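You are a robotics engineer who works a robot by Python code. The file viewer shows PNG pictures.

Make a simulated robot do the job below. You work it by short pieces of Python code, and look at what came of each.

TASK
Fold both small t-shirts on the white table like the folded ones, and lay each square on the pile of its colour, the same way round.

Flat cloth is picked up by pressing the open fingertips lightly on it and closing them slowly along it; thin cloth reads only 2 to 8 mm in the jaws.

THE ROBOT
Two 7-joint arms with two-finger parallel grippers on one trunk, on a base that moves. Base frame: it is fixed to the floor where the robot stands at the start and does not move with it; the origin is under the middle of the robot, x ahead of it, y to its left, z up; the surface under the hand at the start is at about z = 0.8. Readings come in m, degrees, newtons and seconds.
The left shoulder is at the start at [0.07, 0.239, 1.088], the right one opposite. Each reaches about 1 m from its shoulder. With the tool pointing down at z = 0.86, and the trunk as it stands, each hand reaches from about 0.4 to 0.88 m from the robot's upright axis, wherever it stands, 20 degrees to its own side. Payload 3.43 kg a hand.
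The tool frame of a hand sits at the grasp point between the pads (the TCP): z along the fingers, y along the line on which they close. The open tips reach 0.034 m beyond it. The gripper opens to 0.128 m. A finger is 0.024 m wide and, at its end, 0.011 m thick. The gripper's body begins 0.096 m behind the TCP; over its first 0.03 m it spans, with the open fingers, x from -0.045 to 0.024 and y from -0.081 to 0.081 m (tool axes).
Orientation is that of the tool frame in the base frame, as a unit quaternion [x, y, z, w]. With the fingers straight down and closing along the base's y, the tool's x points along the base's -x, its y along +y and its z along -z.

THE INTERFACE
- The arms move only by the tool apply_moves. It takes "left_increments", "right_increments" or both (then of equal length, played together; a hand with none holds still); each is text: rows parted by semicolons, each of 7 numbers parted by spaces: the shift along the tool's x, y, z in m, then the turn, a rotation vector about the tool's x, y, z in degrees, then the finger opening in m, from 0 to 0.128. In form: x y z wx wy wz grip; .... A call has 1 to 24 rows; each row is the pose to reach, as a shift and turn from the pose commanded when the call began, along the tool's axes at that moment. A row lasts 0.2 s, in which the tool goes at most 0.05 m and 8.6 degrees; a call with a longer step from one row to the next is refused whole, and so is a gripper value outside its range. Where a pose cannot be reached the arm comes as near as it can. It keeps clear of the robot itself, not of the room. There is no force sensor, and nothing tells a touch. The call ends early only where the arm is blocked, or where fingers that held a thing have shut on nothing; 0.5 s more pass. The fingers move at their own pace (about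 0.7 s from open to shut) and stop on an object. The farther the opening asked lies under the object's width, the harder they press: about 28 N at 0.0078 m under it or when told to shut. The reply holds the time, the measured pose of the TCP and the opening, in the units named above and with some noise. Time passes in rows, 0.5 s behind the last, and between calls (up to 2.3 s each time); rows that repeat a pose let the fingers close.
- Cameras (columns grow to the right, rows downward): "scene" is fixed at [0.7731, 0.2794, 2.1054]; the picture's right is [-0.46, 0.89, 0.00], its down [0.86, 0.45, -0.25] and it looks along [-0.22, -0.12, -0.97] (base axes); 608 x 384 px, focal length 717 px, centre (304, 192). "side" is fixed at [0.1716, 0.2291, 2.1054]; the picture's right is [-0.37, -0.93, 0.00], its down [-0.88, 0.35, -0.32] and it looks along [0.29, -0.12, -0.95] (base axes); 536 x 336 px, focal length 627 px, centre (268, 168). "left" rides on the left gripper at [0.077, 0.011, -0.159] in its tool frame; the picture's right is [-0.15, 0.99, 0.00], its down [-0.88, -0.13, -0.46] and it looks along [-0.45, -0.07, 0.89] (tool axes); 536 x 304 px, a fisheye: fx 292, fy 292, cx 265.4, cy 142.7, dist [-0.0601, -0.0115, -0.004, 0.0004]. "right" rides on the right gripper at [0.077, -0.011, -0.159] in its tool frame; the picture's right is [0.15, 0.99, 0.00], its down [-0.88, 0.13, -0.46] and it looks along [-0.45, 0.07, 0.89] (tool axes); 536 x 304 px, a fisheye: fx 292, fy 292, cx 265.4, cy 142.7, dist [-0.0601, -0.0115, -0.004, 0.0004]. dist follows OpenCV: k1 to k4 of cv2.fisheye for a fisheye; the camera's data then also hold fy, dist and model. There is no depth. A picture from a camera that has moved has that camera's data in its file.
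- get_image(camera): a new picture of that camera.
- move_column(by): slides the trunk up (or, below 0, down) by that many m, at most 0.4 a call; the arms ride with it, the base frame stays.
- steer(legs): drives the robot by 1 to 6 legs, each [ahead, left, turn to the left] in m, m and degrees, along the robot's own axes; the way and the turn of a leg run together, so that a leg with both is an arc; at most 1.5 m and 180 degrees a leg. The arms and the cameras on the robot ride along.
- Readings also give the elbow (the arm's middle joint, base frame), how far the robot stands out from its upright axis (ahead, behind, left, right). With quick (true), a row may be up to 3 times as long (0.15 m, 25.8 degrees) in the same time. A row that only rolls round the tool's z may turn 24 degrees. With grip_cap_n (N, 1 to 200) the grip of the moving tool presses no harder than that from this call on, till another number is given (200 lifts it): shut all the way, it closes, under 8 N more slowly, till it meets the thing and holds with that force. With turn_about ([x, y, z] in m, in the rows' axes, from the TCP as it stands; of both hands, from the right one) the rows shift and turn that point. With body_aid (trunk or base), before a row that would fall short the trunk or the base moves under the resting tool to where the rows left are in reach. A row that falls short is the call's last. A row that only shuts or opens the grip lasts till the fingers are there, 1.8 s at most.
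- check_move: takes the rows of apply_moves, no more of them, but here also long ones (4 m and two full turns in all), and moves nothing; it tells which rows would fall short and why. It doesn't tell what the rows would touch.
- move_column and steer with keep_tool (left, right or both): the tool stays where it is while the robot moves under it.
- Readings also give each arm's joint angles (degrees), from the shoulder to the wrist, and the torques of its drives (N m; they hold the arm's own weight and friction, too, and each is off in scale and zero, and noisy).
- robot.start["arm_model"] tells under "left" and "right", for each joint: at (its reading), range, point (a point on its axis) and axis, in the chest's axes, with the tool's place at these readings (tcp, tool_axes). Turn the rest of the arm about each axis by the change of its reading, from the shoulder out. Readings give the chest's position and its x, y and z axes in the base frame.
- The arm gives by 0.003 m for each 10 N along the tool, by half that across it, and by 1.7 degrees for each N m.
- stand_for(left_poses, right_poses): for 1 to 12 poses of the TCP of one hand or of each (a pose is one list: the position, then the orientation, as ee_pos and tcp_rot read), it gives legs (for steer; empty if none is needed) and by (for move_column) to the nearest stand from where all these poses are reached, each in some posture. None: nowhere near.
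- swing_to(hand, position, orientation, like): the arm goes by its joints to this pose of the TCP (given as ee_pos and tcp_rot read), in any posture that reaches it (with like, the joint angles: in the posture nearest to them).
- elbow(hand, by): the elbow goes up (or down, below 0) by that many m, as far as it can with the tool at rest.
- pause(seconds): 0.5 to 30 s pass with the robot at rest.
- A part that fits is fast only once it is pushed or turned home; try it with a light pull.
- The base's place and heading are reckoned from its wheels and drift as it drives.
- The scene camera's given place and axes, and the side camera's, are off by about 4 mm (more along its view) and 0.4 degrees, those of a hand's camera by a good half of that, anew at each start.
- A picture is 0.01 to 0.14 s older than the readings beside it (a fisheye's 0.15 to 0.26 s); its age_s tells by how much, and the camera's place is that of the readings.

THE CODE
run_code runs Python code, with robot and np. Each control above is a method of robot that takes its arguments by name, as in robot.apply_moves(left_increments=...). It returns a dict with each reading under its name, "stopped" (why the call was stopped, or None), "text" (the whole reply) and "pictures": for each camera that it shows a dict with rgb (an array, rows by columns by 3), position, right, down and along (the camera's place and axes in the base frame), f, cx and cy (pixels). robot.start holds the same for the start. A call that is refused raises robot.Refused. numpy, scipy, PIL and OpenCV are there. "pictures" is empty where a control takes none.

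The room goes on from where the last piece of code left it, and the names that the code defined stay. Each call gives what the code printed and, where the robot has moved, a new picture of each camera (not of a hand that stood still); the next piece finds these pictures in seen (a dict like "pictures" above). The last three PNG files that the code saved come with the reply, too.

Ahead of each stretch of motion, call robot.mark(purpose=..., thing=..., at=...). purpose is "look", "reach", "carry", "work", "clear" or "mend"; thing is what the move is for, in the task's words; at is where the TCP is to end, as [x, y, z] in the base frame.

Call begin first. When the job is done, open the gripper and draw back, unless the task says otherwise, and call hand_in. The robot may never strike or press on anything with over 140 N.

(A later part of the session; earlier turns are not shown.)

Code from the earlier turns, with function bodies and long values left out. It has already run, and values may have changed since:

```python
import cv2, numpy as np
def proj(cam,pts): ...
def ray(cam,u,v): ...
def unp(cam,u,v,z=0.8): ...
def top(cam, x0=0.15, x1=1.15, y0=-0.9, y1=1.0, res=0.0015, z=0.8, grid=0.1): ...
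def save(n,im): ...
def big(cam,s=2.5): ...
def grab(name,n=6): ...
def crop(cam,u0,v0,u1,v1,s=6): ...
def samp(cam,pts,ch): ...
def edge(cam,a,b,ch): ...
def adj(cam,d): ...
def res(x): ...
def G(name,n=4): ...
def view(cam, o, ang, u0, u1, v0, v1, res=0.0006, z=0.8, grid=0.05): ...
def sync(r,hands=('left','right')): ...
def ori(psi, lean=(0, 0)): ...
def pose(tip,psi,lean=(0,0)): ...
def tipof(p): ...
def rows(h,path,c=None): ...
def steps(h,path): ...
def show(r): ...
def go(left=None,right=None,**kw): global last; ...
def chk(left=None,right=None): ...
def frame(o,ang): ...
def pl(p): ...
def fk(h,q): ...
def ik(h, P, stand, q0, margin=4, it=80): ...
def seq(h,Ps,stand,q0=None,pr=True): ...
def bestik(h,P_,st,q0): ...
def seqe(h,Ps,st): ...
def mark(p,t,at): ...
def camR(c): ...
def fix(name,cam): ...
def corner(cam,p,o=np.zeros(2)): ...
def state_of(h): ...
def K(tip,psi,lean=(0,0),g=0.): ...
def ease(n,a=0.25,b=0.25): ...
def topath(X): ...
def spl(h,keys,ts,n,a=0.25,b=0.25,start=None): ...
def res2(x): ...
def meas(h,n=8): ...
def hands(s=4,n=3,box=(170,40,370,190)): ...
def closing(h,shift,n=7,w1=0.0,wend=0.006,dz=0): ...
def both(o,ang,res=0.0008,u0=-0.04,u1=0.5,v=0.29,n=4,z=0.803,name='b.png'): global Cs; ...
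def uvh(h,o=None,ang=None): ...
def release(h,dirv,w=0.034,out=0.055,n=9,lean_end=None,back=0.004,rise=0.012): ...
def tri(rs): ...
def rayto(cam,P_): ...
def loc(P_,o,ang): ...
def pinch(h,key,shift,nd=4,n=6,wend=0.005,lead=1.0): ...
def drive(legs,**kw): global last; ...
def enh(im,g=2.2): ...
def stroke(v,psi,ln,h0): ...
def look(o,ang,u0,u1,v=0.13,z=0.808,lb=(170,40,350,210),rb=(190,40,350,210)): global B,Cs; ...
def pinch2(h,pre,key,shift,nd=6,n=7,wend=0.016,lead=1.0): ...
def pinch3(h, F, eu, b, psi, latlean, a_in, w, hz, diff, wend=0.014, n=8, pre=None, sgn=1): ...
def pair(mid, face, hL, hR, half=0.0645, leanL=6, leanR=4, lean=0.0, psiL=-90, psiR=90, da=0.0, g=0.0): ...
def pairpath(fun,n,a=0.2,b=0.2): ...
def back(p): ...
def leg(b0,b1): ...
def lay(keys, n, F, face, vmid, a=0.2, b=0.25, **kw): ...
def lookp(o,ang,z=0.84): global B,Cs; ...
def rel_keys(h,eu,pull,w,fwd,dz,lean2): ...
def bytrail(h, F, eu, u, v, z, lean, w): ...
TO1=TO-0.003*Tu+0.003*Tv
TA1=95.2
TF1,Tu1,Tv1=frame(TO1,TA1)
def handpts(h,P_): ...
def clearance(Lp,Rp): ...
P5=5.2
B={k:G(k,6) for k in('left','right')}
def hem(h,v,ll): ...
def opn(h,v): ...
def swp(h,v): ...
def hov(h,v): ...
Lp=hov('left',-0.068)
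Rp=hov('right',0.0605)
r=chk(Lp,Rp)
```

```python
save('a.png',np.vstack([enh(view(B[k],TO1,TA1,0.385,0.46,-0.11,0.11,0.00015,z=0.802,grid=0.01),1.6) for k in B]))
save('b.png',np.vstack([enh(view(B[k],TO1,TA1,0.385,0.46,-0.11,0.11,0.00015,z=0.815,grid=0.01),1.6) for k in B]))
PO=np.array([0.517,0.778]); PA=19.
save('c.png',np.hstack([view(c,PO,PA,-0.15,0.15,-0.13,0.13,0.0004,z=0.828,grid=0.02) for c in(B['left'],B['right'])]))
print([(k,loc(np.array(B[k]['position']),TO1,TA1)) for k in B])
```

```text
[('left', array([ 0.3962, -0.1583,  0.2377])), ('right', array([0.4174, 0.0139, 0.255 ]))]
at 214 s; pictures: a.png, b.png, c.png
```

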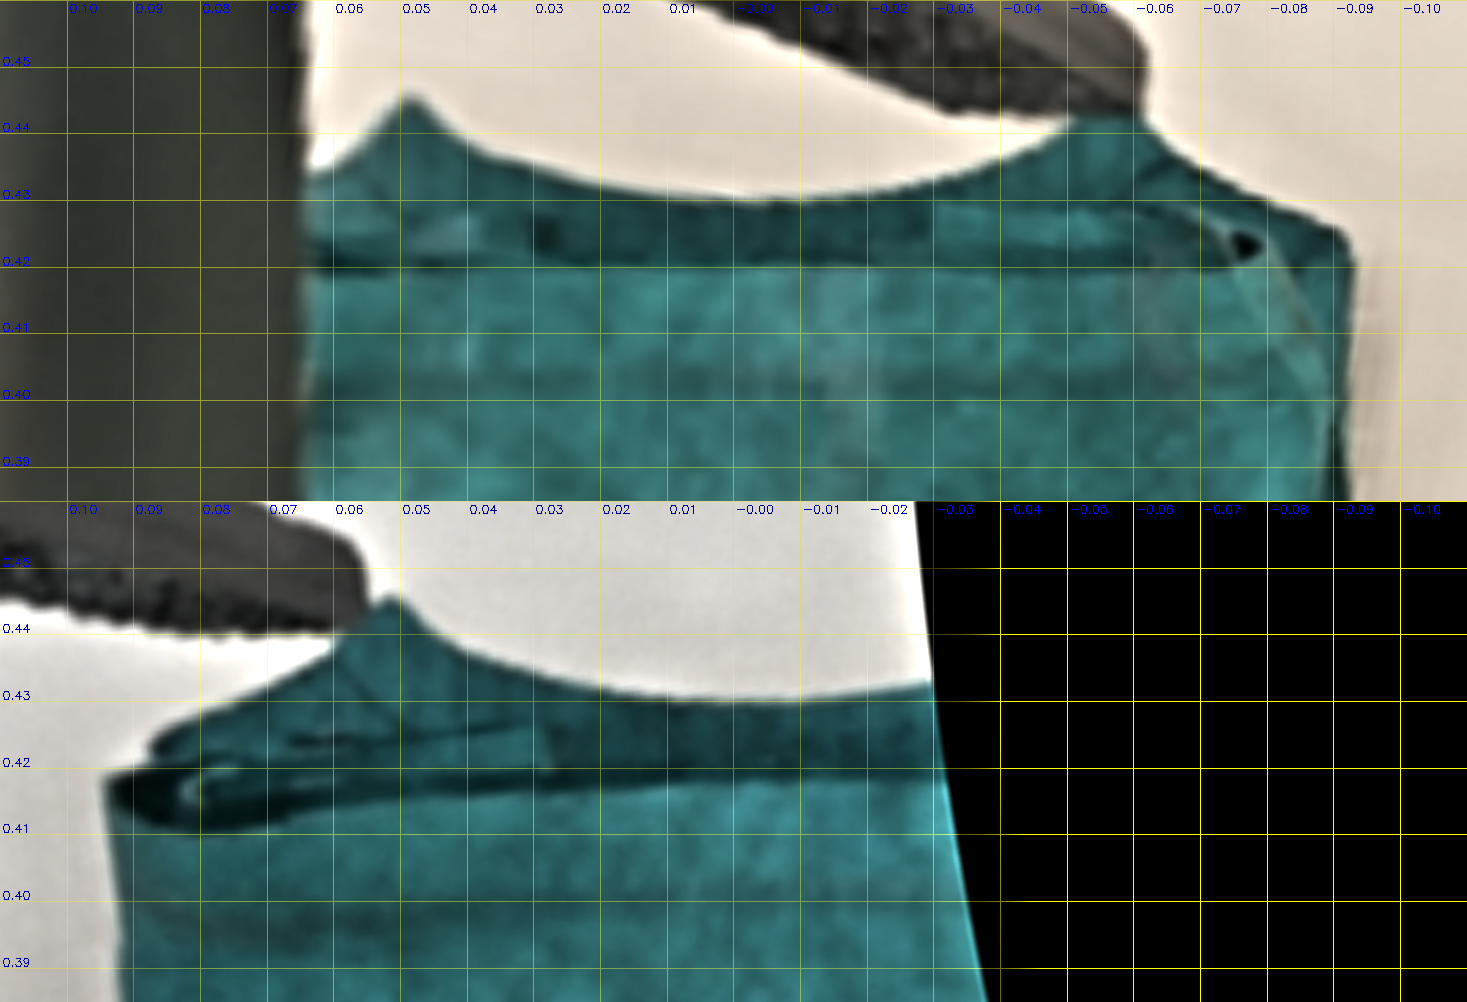

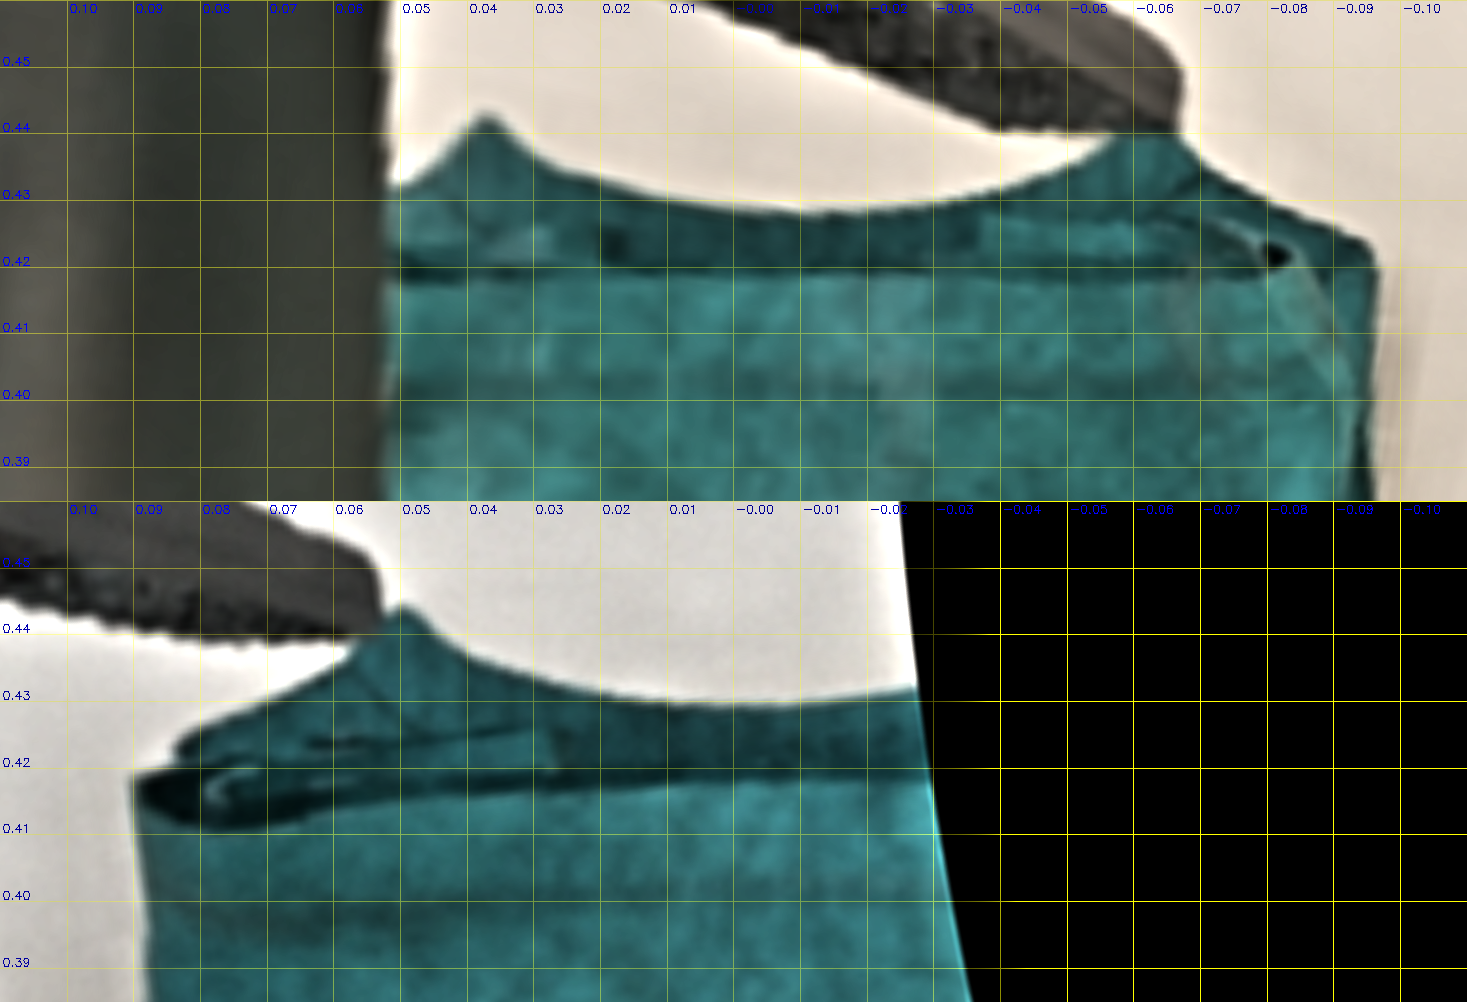

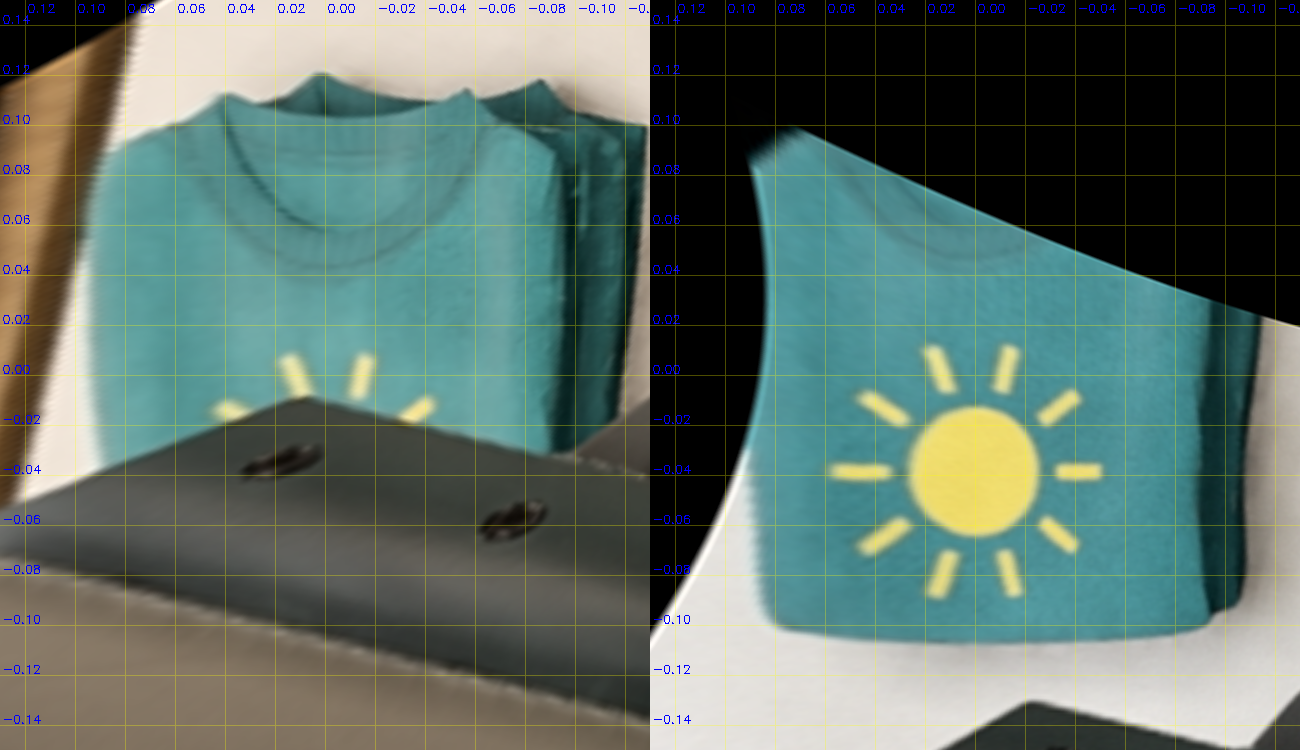

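```python
Lp=pinch3('left',TF1,Tu1,-0.061,P5,-Tv1*5,0.381,0.050,0.004,0.006,pre=0.026)
Rp=pinch3('right',TF1,Tu1,0.054,P5,Tv1*8,0.381,0.048,0.004,0.006,pre=0.026)
print(len(Lp),steps('left',Lp),steps('right',Rp),clearance(Lp,Rp)); r=chk(Lp,Rp)
if 'every row' in r['text']:
    mark('reach','teal t-shirt: pinch both shoulders with the hem',Lp[-1][0][0]); go(Lp,Rp)
    look(TO1,TA1,0.16,0.48,lb=(180,40,360,210),rb=(180,40,360,210))
```

```text
16 (np.float64(0.01348232216357808), np.float64(3.022876823515301)) (np.float64(0.013500575682581216), np.float64(3.1201148620169423)) [0.024 0.016 0.016 0.016 0.016 0.016 0.016 0.016 0.016 0.016 0.016 0.015
 0.015 0.015 0.015 0.015]
every row is in reach
left tip [0.6307 0.5258 0.8077] err mm [ 0.8 -0.7  3.7] rot [ 0.2  0.  -0. ] w 0.007 q [75.8, 27.6, -96.7, 84.9, 89.3, -68.4, -123.7] tau [21.22, 0.34, 6.35, 0.27, -0.04, 0.4, -0.01]
right tip [0.5154 0.5159 0.8076] err mm [-0.1 -0.1  3.6] rot [ 0.  -0.1  0. ] w 0.0066 q [76.2, -3.5, -104.1, 91.1, -110.9, 90.4, 98.5] tau [14.76, -1.13, 8.56, 1.95, 0.04, -0.01, 0.04]
t 222.3 stopped None base [0.011, 0.3816, 5.0] chest z 1.2618
at 223 s; pictures: scene, right, left, side, a.png, b.png, c.png
```

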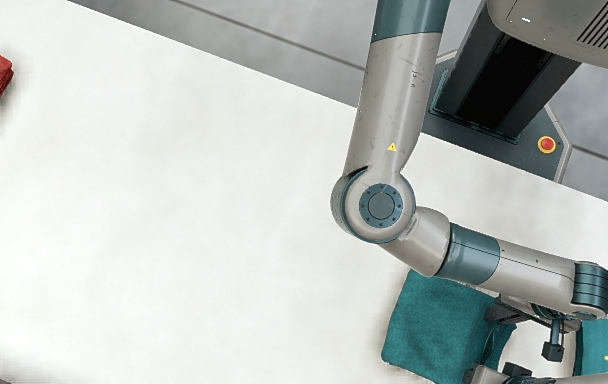

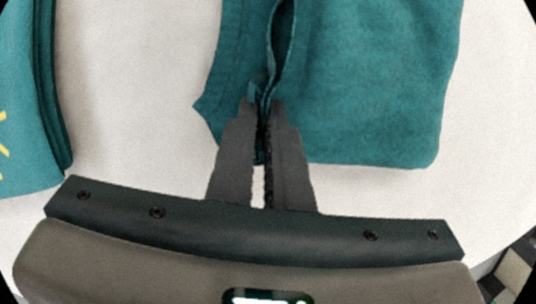

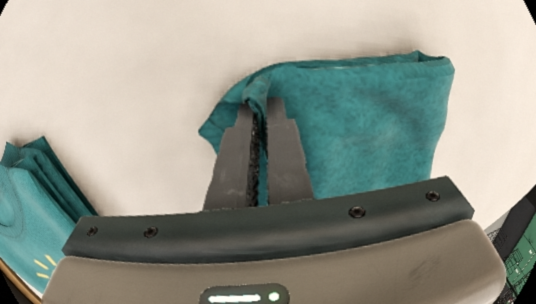

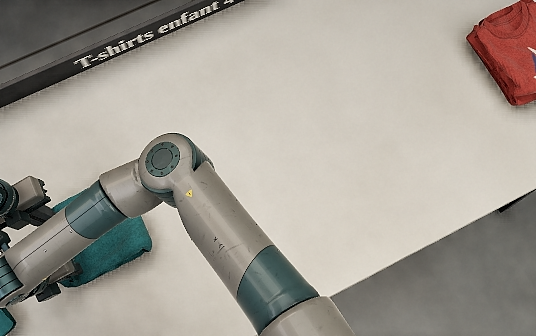

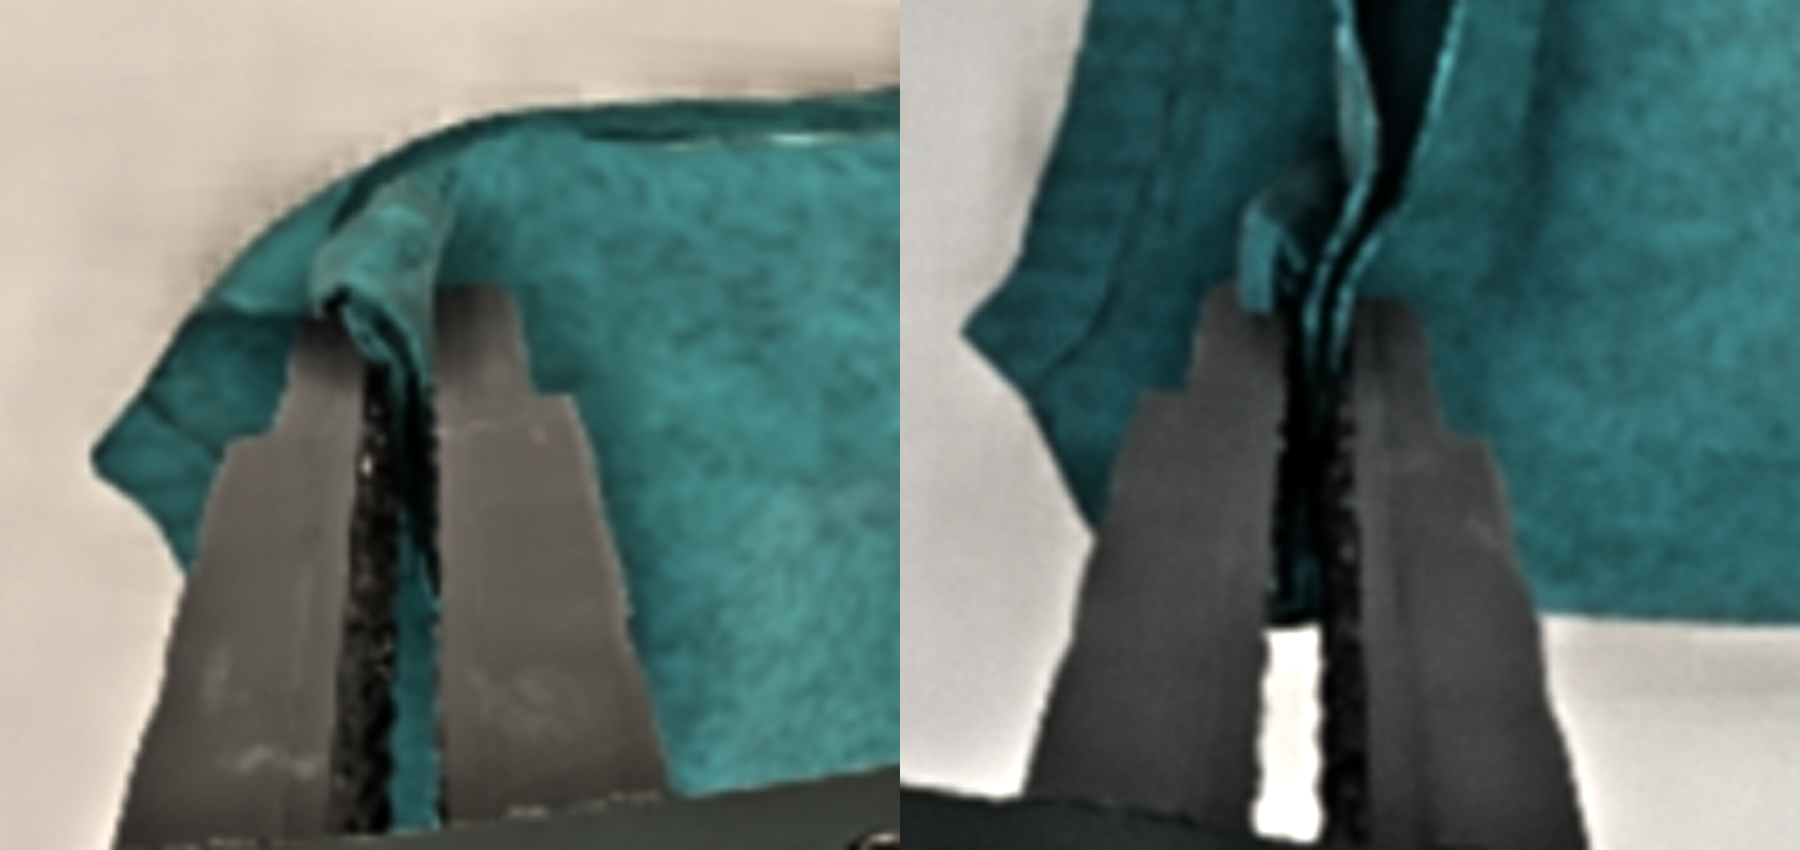

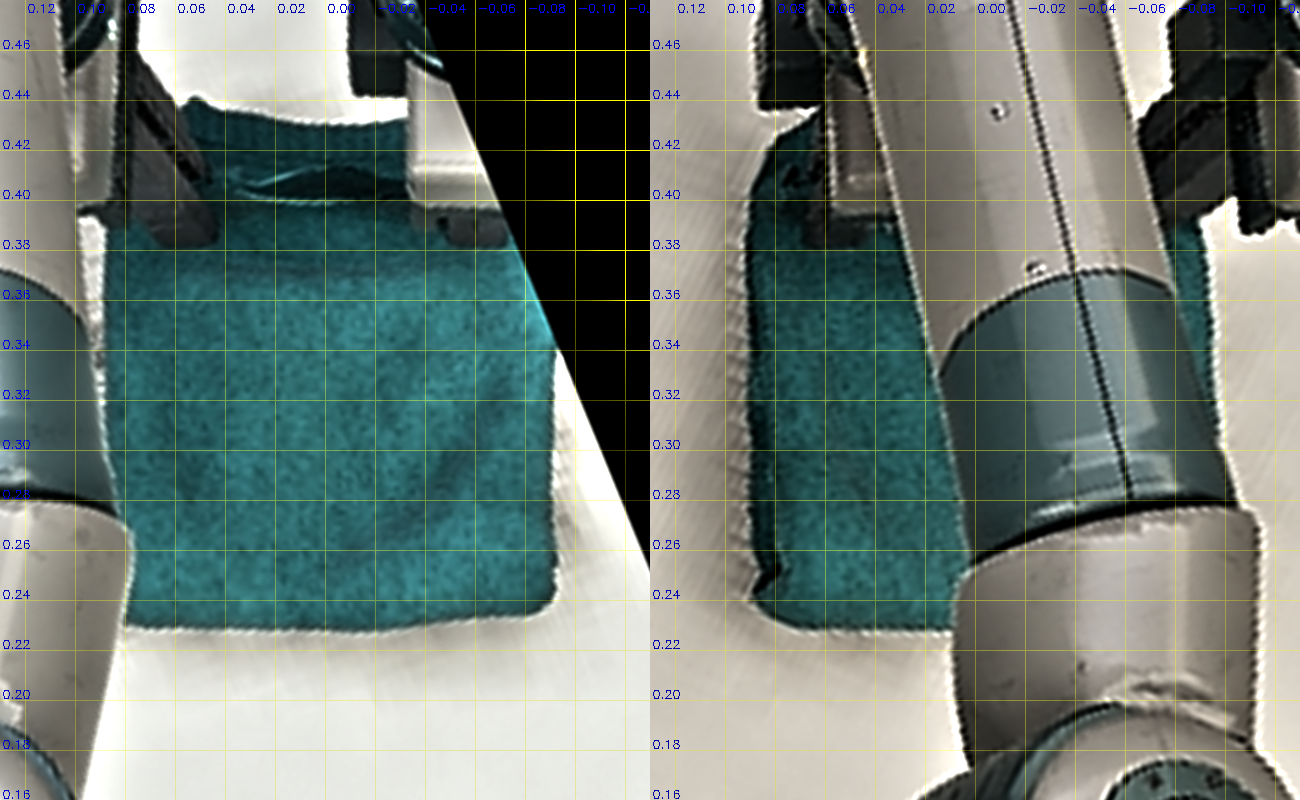

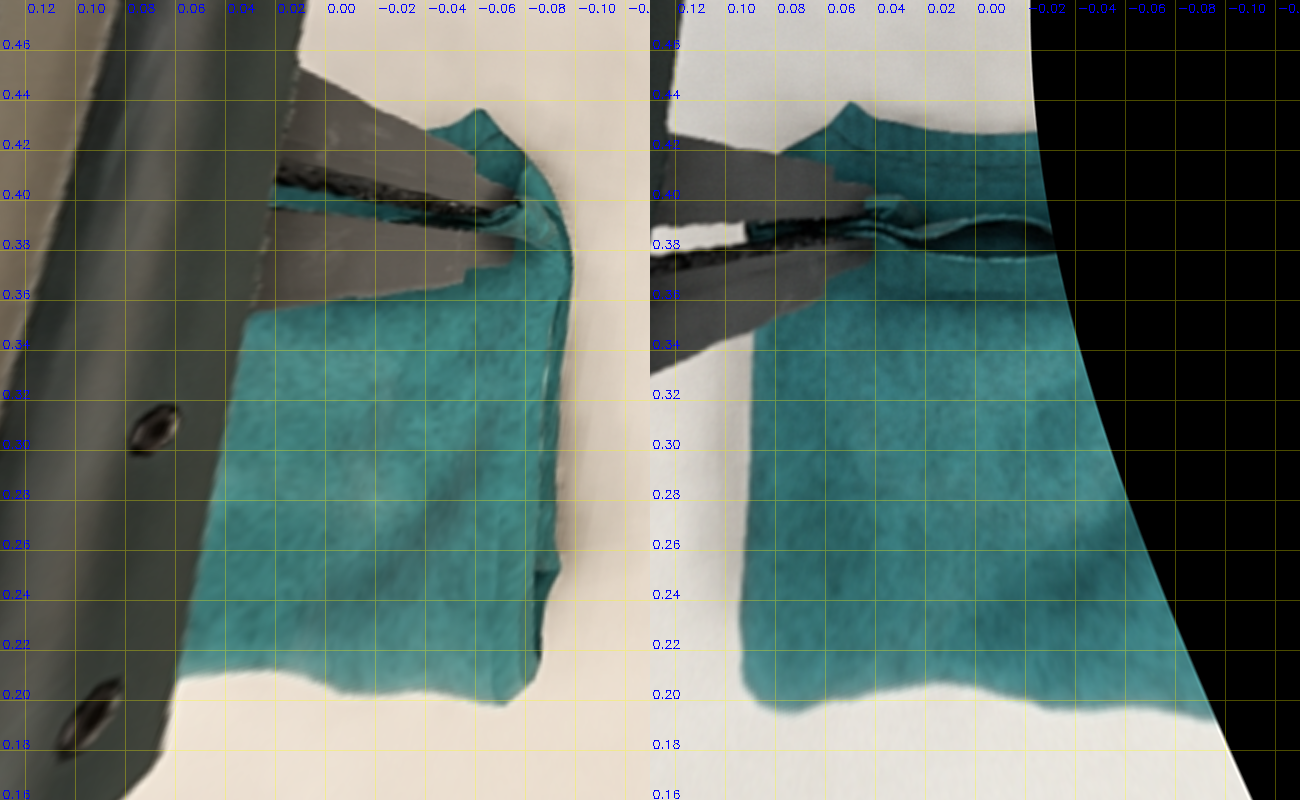

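```python
def up1(h,dz,du=0.0):
    k=state_of(h); k[:3]+=np.r_[Tu1*du,dz]; k[6]=0; return spl(h,[k],[1],5,0.3,0.4)
Lp=up1('left',0.036); Rp=up1('right',0.036)
r=chk(Lp,Rp)
if 'every row' in r['text']:
    mark('carry','folded teal t-shirt to the teal pile',Lp[-1][0][0]); go(Lp,Rp)
    look(TO1,TA1,0.16,0.48,lb=(180,40,360,210),rb=(180,40,360,210))
```

```text
every row is in reach
left tip [0.6302 0.5255 0.841 ] err mm [ 0.4 -0.9  1. ] rot [ 0.   0.3 -0. ] w 0.0053 q [78.2, 28.6, -95.2, 87.5, 90.6, -71.1, -122.3] tau [24.79, 0.68, 9.31, 1.16, 0.07, 0.19, -0.12]
right tip [0.516  0.5145 0.841 ] err mm [ 0.5 -1.5  1. ] rot [ 0.  -0.1 -0.1] w 0.0061 q [78.7, -2.8, -101.9, 93.9, -108.5, 92.7, 99.4] tau [17.29, -1.93, 12.36, 1.93, -0.12, 0.16, -0.01]
t 226.6 stopped None base [0.011, 0.3815, 5.0] chest z 1.2617
at 227 s; pictures: scene, right, left, side, a.png, b.png, c.png
```

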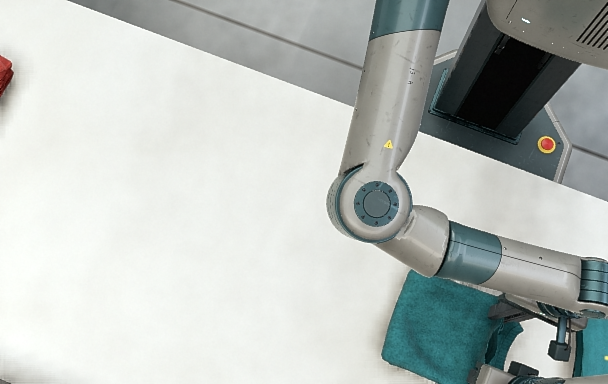

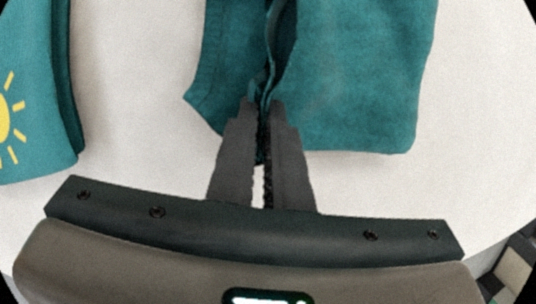

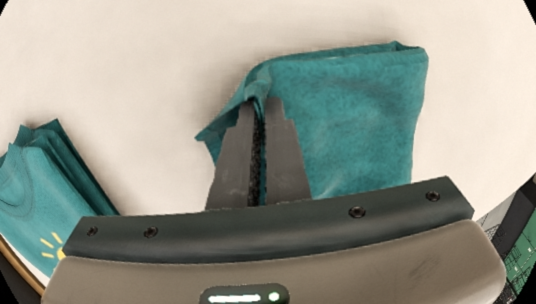

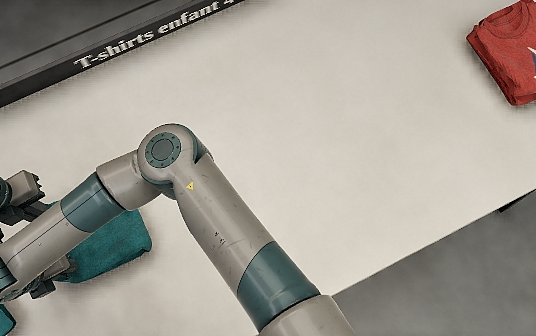

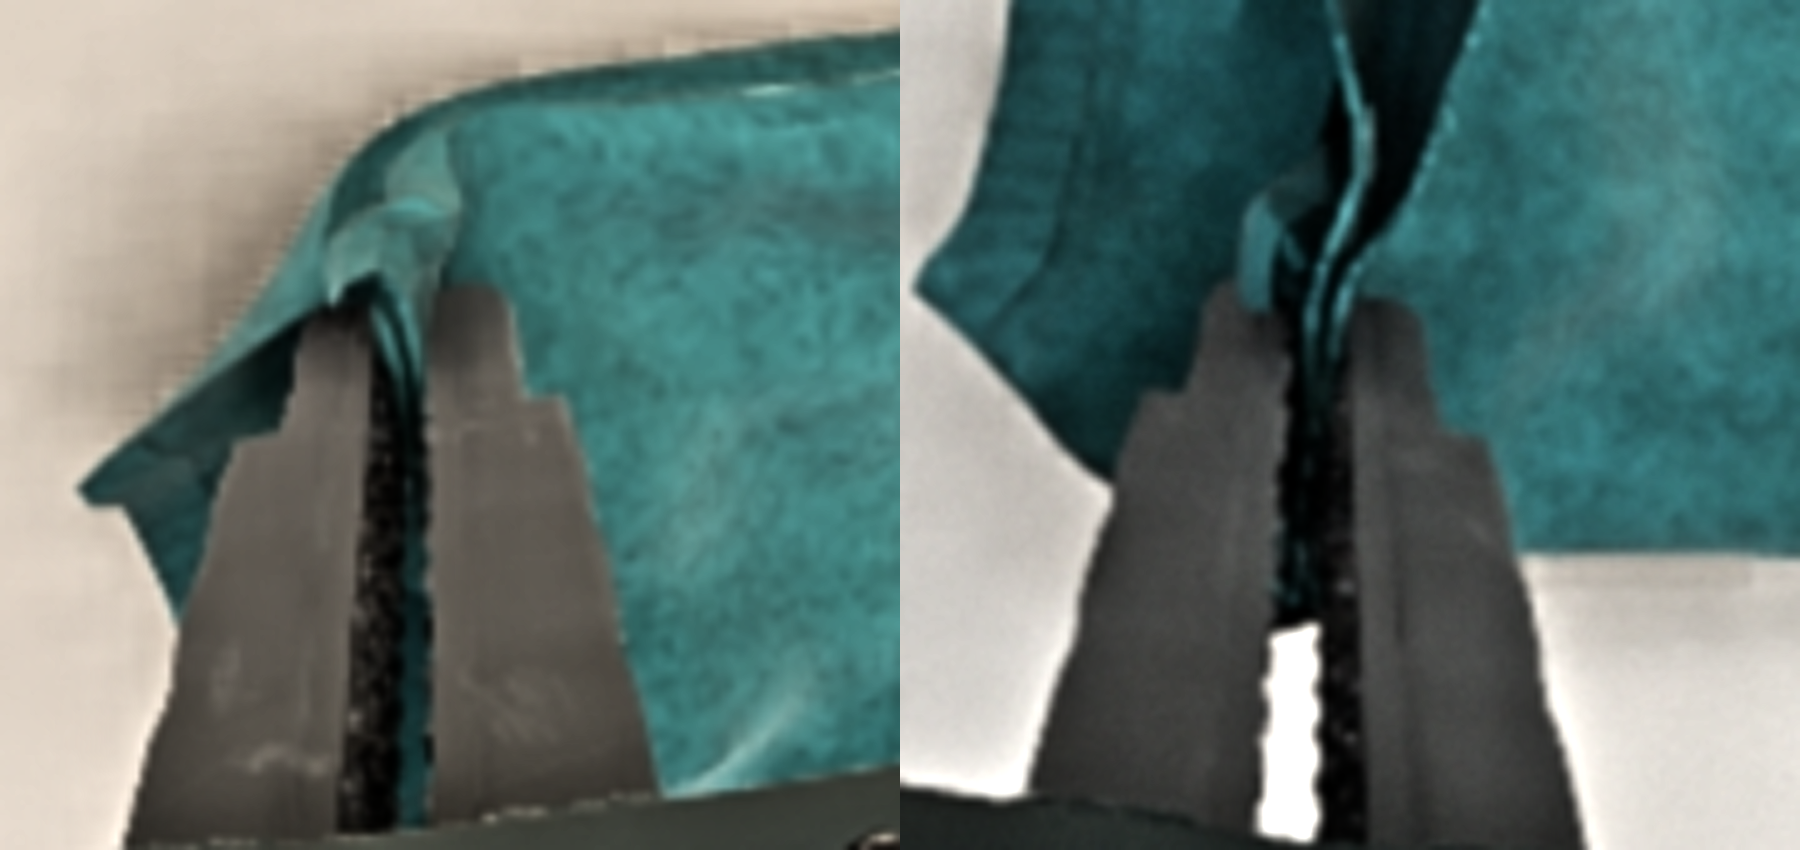

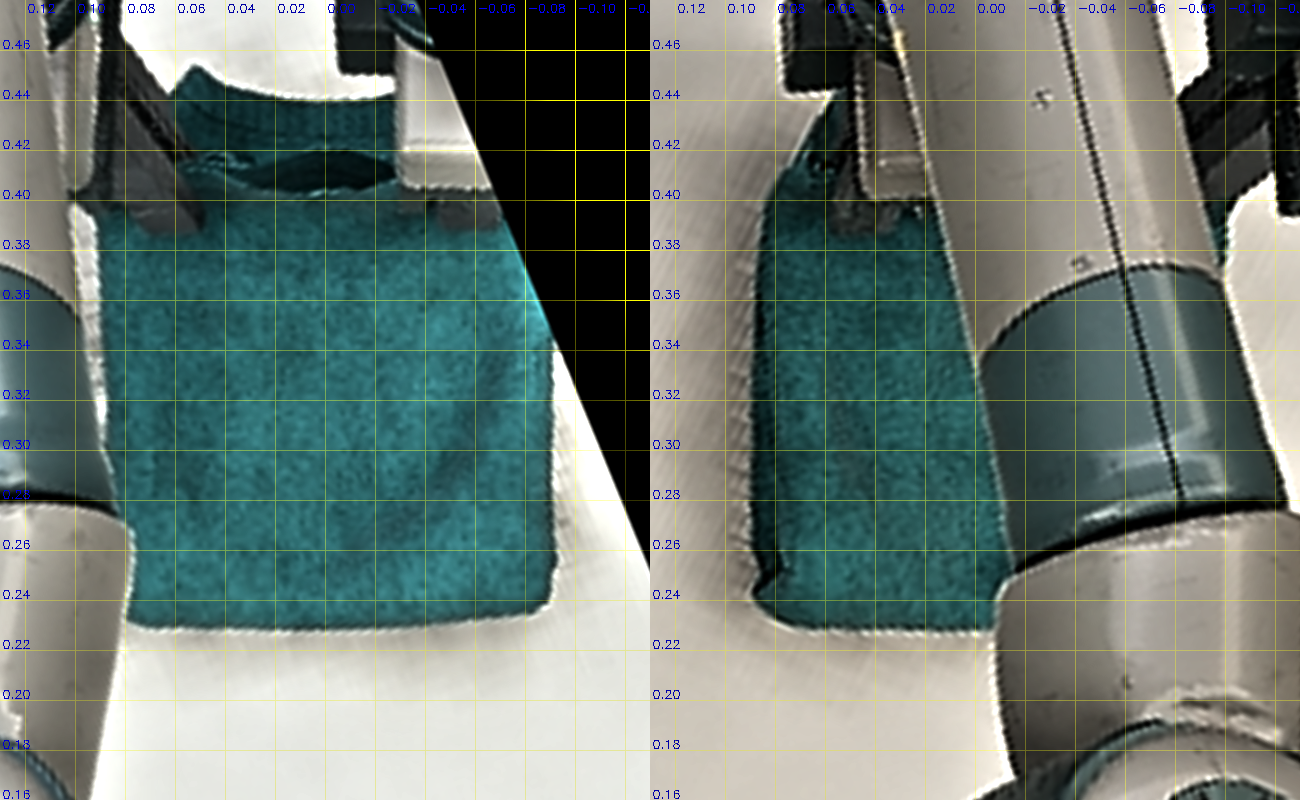

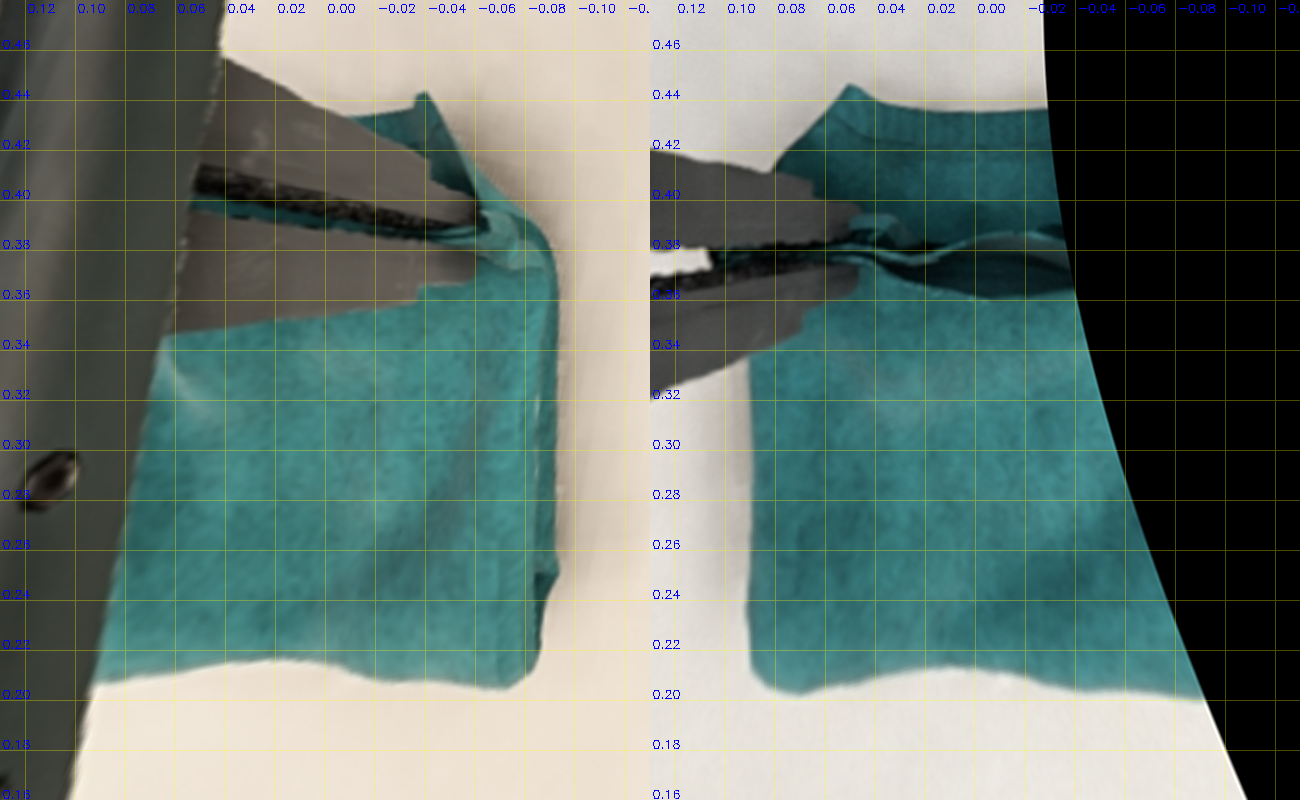

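```python
TK=dict(half=0.0575,leanL=5,leanR=8,psiL=-90,psiR=-90)
print(uvh('left',TO1,TA1),uvh('right',TO1,TA1))
kL,kR=pair(TF1(0.383,-0.0035)[:2],TA1,0.215,0.215,lean=0,**TK)
Lp=spl('left',[kL],[1],13,0.25,0.35); Rp=spl('right',[kR],[1],13,0.25,0.35)
print(steps('left',Lp),steps('right',Rp),clearance(Lp,Rp)); r=chk(Lp,Rp)
if 'every row' in r['text']:
    mark('carry','folded teal t-shirt to the teal pile',Lp[-1][0][0]); go(Lp,Rp)
    B={k:G(k,6) for k in('left','right')}; Cs={k:G(k,4) for k in('scene','side')}
    save('a.png',np.hstack([cv2.resize(B[k]['rgb'],None,fx=1.8,fy=1.8,interpolation=cv2.INTER_CUBIC) for k in B]))
    save('b.png',np.hstack([crop(Cs['scene'],400,220,608,384,4),crop(Cs['side'],0,172,208,336,4)]))
```

```text
[ 0.388 -0.061  0.04 ] [0.388 0.054 0.04 ]
(np.float64(0.017357558433439387), np.float64(1.1800737961126475)) (np.float64(0.017357242886239587), np.float64(1.1794900493306777)) [0.015 0.015 0.015 0.016 0.016 0.016 0.016 0.016 0.016 0.016 0.016 0.016
 0.016]
every row is in reach
left tip [0.6308 0.52   1.0161] err mm [ 0.5 -1.4  1.1] rot [-0.  0. -0.] w 0.0053 q [94.9, 23.2, -93.6, 89.4, 98.9, -90.4, -113.9] tau [26.17, -0.39, 8.39, -1.5, 0.15, -0.13, 0.01]
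right tip [0.5163 0.5098 1.0158] err mm [ 0.5 -1.1  0.8] rot [-0.1 -0.  -0.3] w 0.0061 q [89.8, 5.9, -86.1, 107.1, -97.1, 95.4, 100.7] tau [17.64, -0.17, 12.94, 0.18, -0.13, 0.01, 0.01]
t 229.8 stopped None base [0.011, 0.3816, 5.0] chest z 1.262
at 230 s; pictures: scene, right, left, side, a.png, b.png
```

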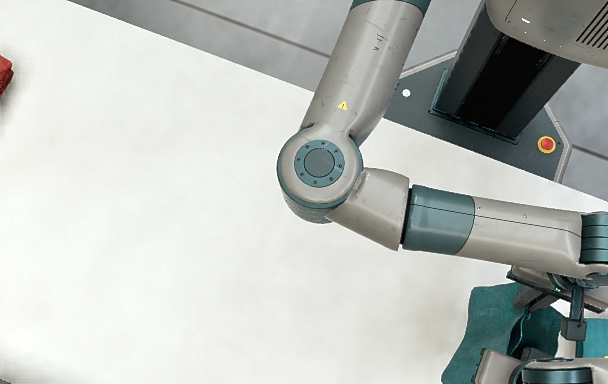

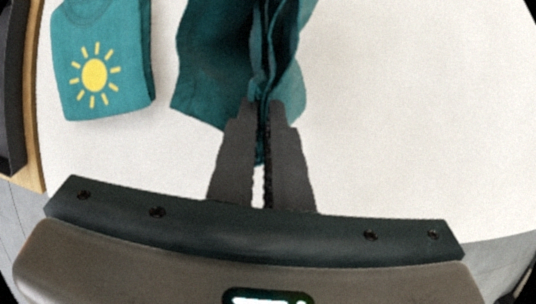

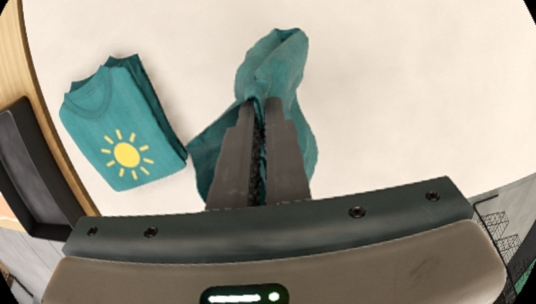

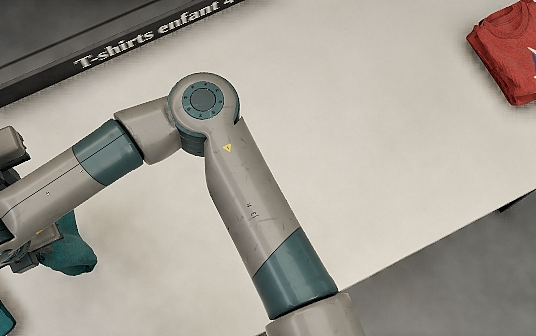

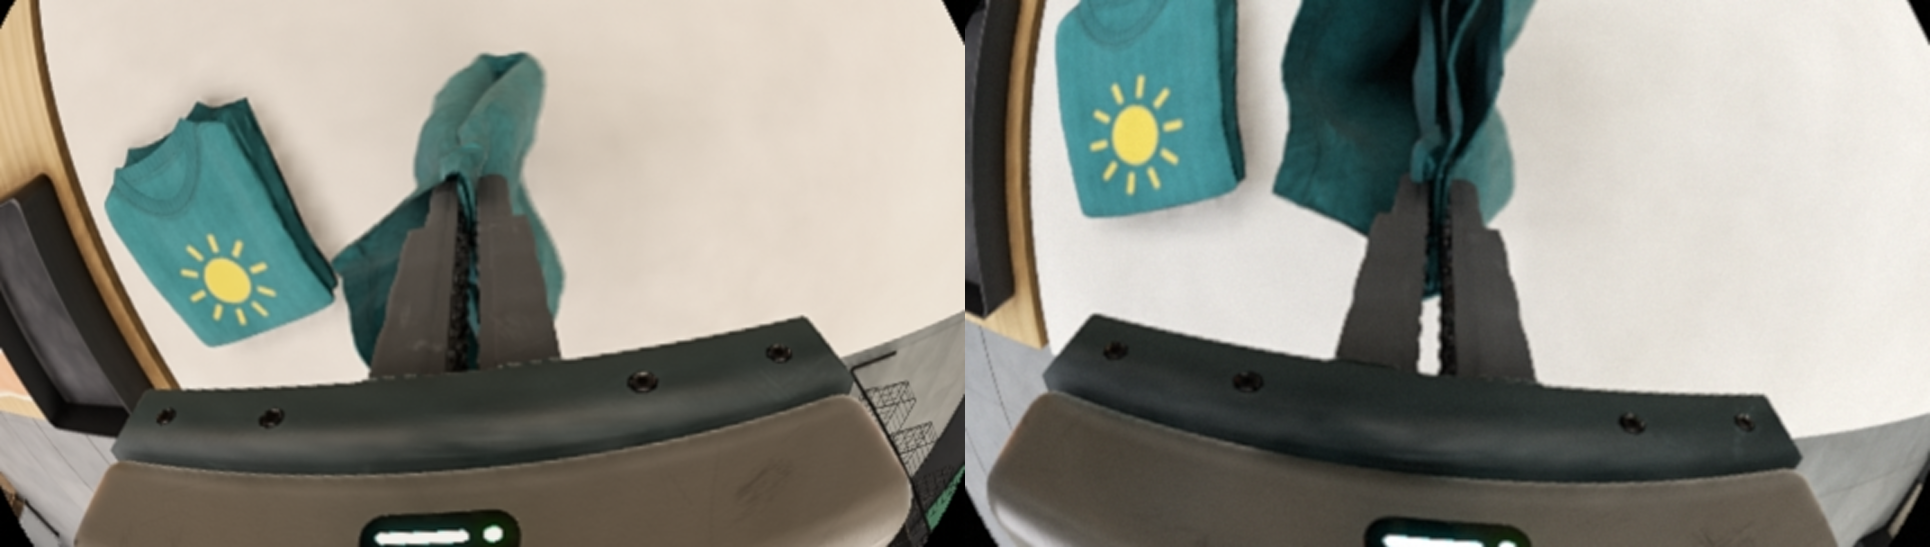

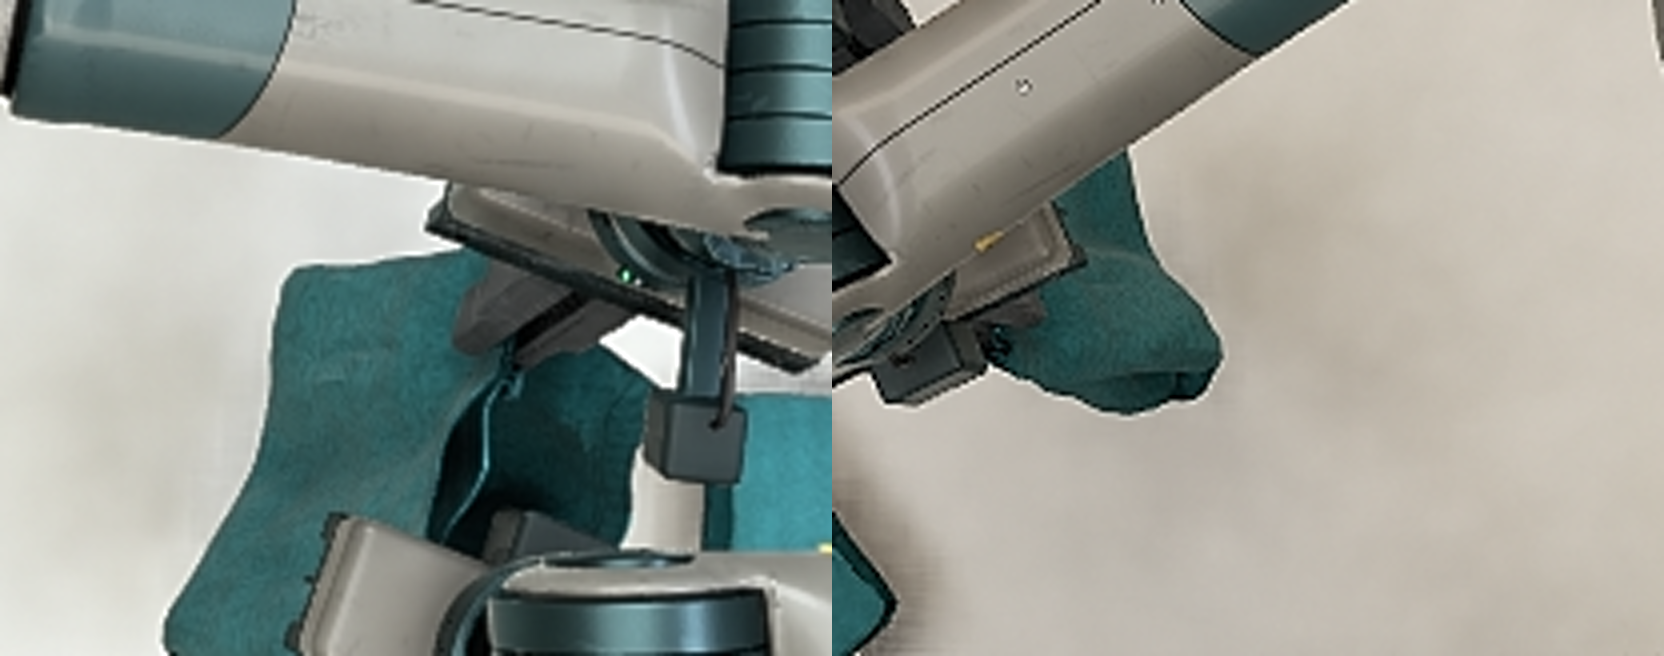

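```python
save('c.png',np.hstack([view(c,PO,PA,-0.15,0.15,-0.13,0.13,0.0004,z=0.83,grid=0.02) for c in(B['left'],B['right'])]))
PF,Pu,Pv=frame(PO,PA)
def pp(u,h,lean,v=0):
    k=pair(PF(u,v)[:2],PA+180,h,h,lean=lean,**TK); return [pose(x[:3],x[3],x[4:6]) for x in k]
names=[('pre',-0.15,0.205,0),('mid',-0.05,0.17,15),('end',0.055,0.057,32),('out',0.15,0.06,15),('up',0.13,0.16,0)]
for stand in [(-0.02,0.5,20),(-0.03,0.58,15),(-0.03,0.6,22),(-0.03,0.52,30),(-0.03,0.66,10)]:
    print(stand)
    for i,h in enumerate(('left','right')):
        rot=[]
        for f in (0.33,0.66):
            k=pair(PF(-0.15,0)[:2],PA+180-104*(1-f)+(stand[2]-5)*(1-f),0.21,0.21,**TK)[i]; rot.append(('r%.1f'%f,pose(k[:3],k[3],k[4:6])))
        try: seq(h,rot+[(n,pp(u,hh,l)[i]) for n,u,hh,l in names],np.array(stand,float))
        except Exception as e: print('E',e)
```

```text
(-0.02, 0.5, 20)
E index 3 is out of bounds for axis 0 with size 3
E index 3 is out of bounds for axis 0 with size 3
(-0.03, 0.58, 15)
E index 3 is out of bounds for axis 0 with size 3
E index 3 is out of bounds for axis 0 with size 3
(-0.03, 0.6, 22)
E index 3 is out of bounds for axis 0 with size 3
E index 3 is out of bounds for axis 0 with size 3
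(-0.03, 0.52, 30)
E index 3 is out of bounds for axis 0 with size 3
E index 3 is out of bounds for axis 0 with size 3
(-0.03, 0.66, 10)
E index 3 is out of bounds for axis 0 with size 3
E index 3 is out of bounds for axis 0 with size 3
at 230 s; pictures: c.png
```

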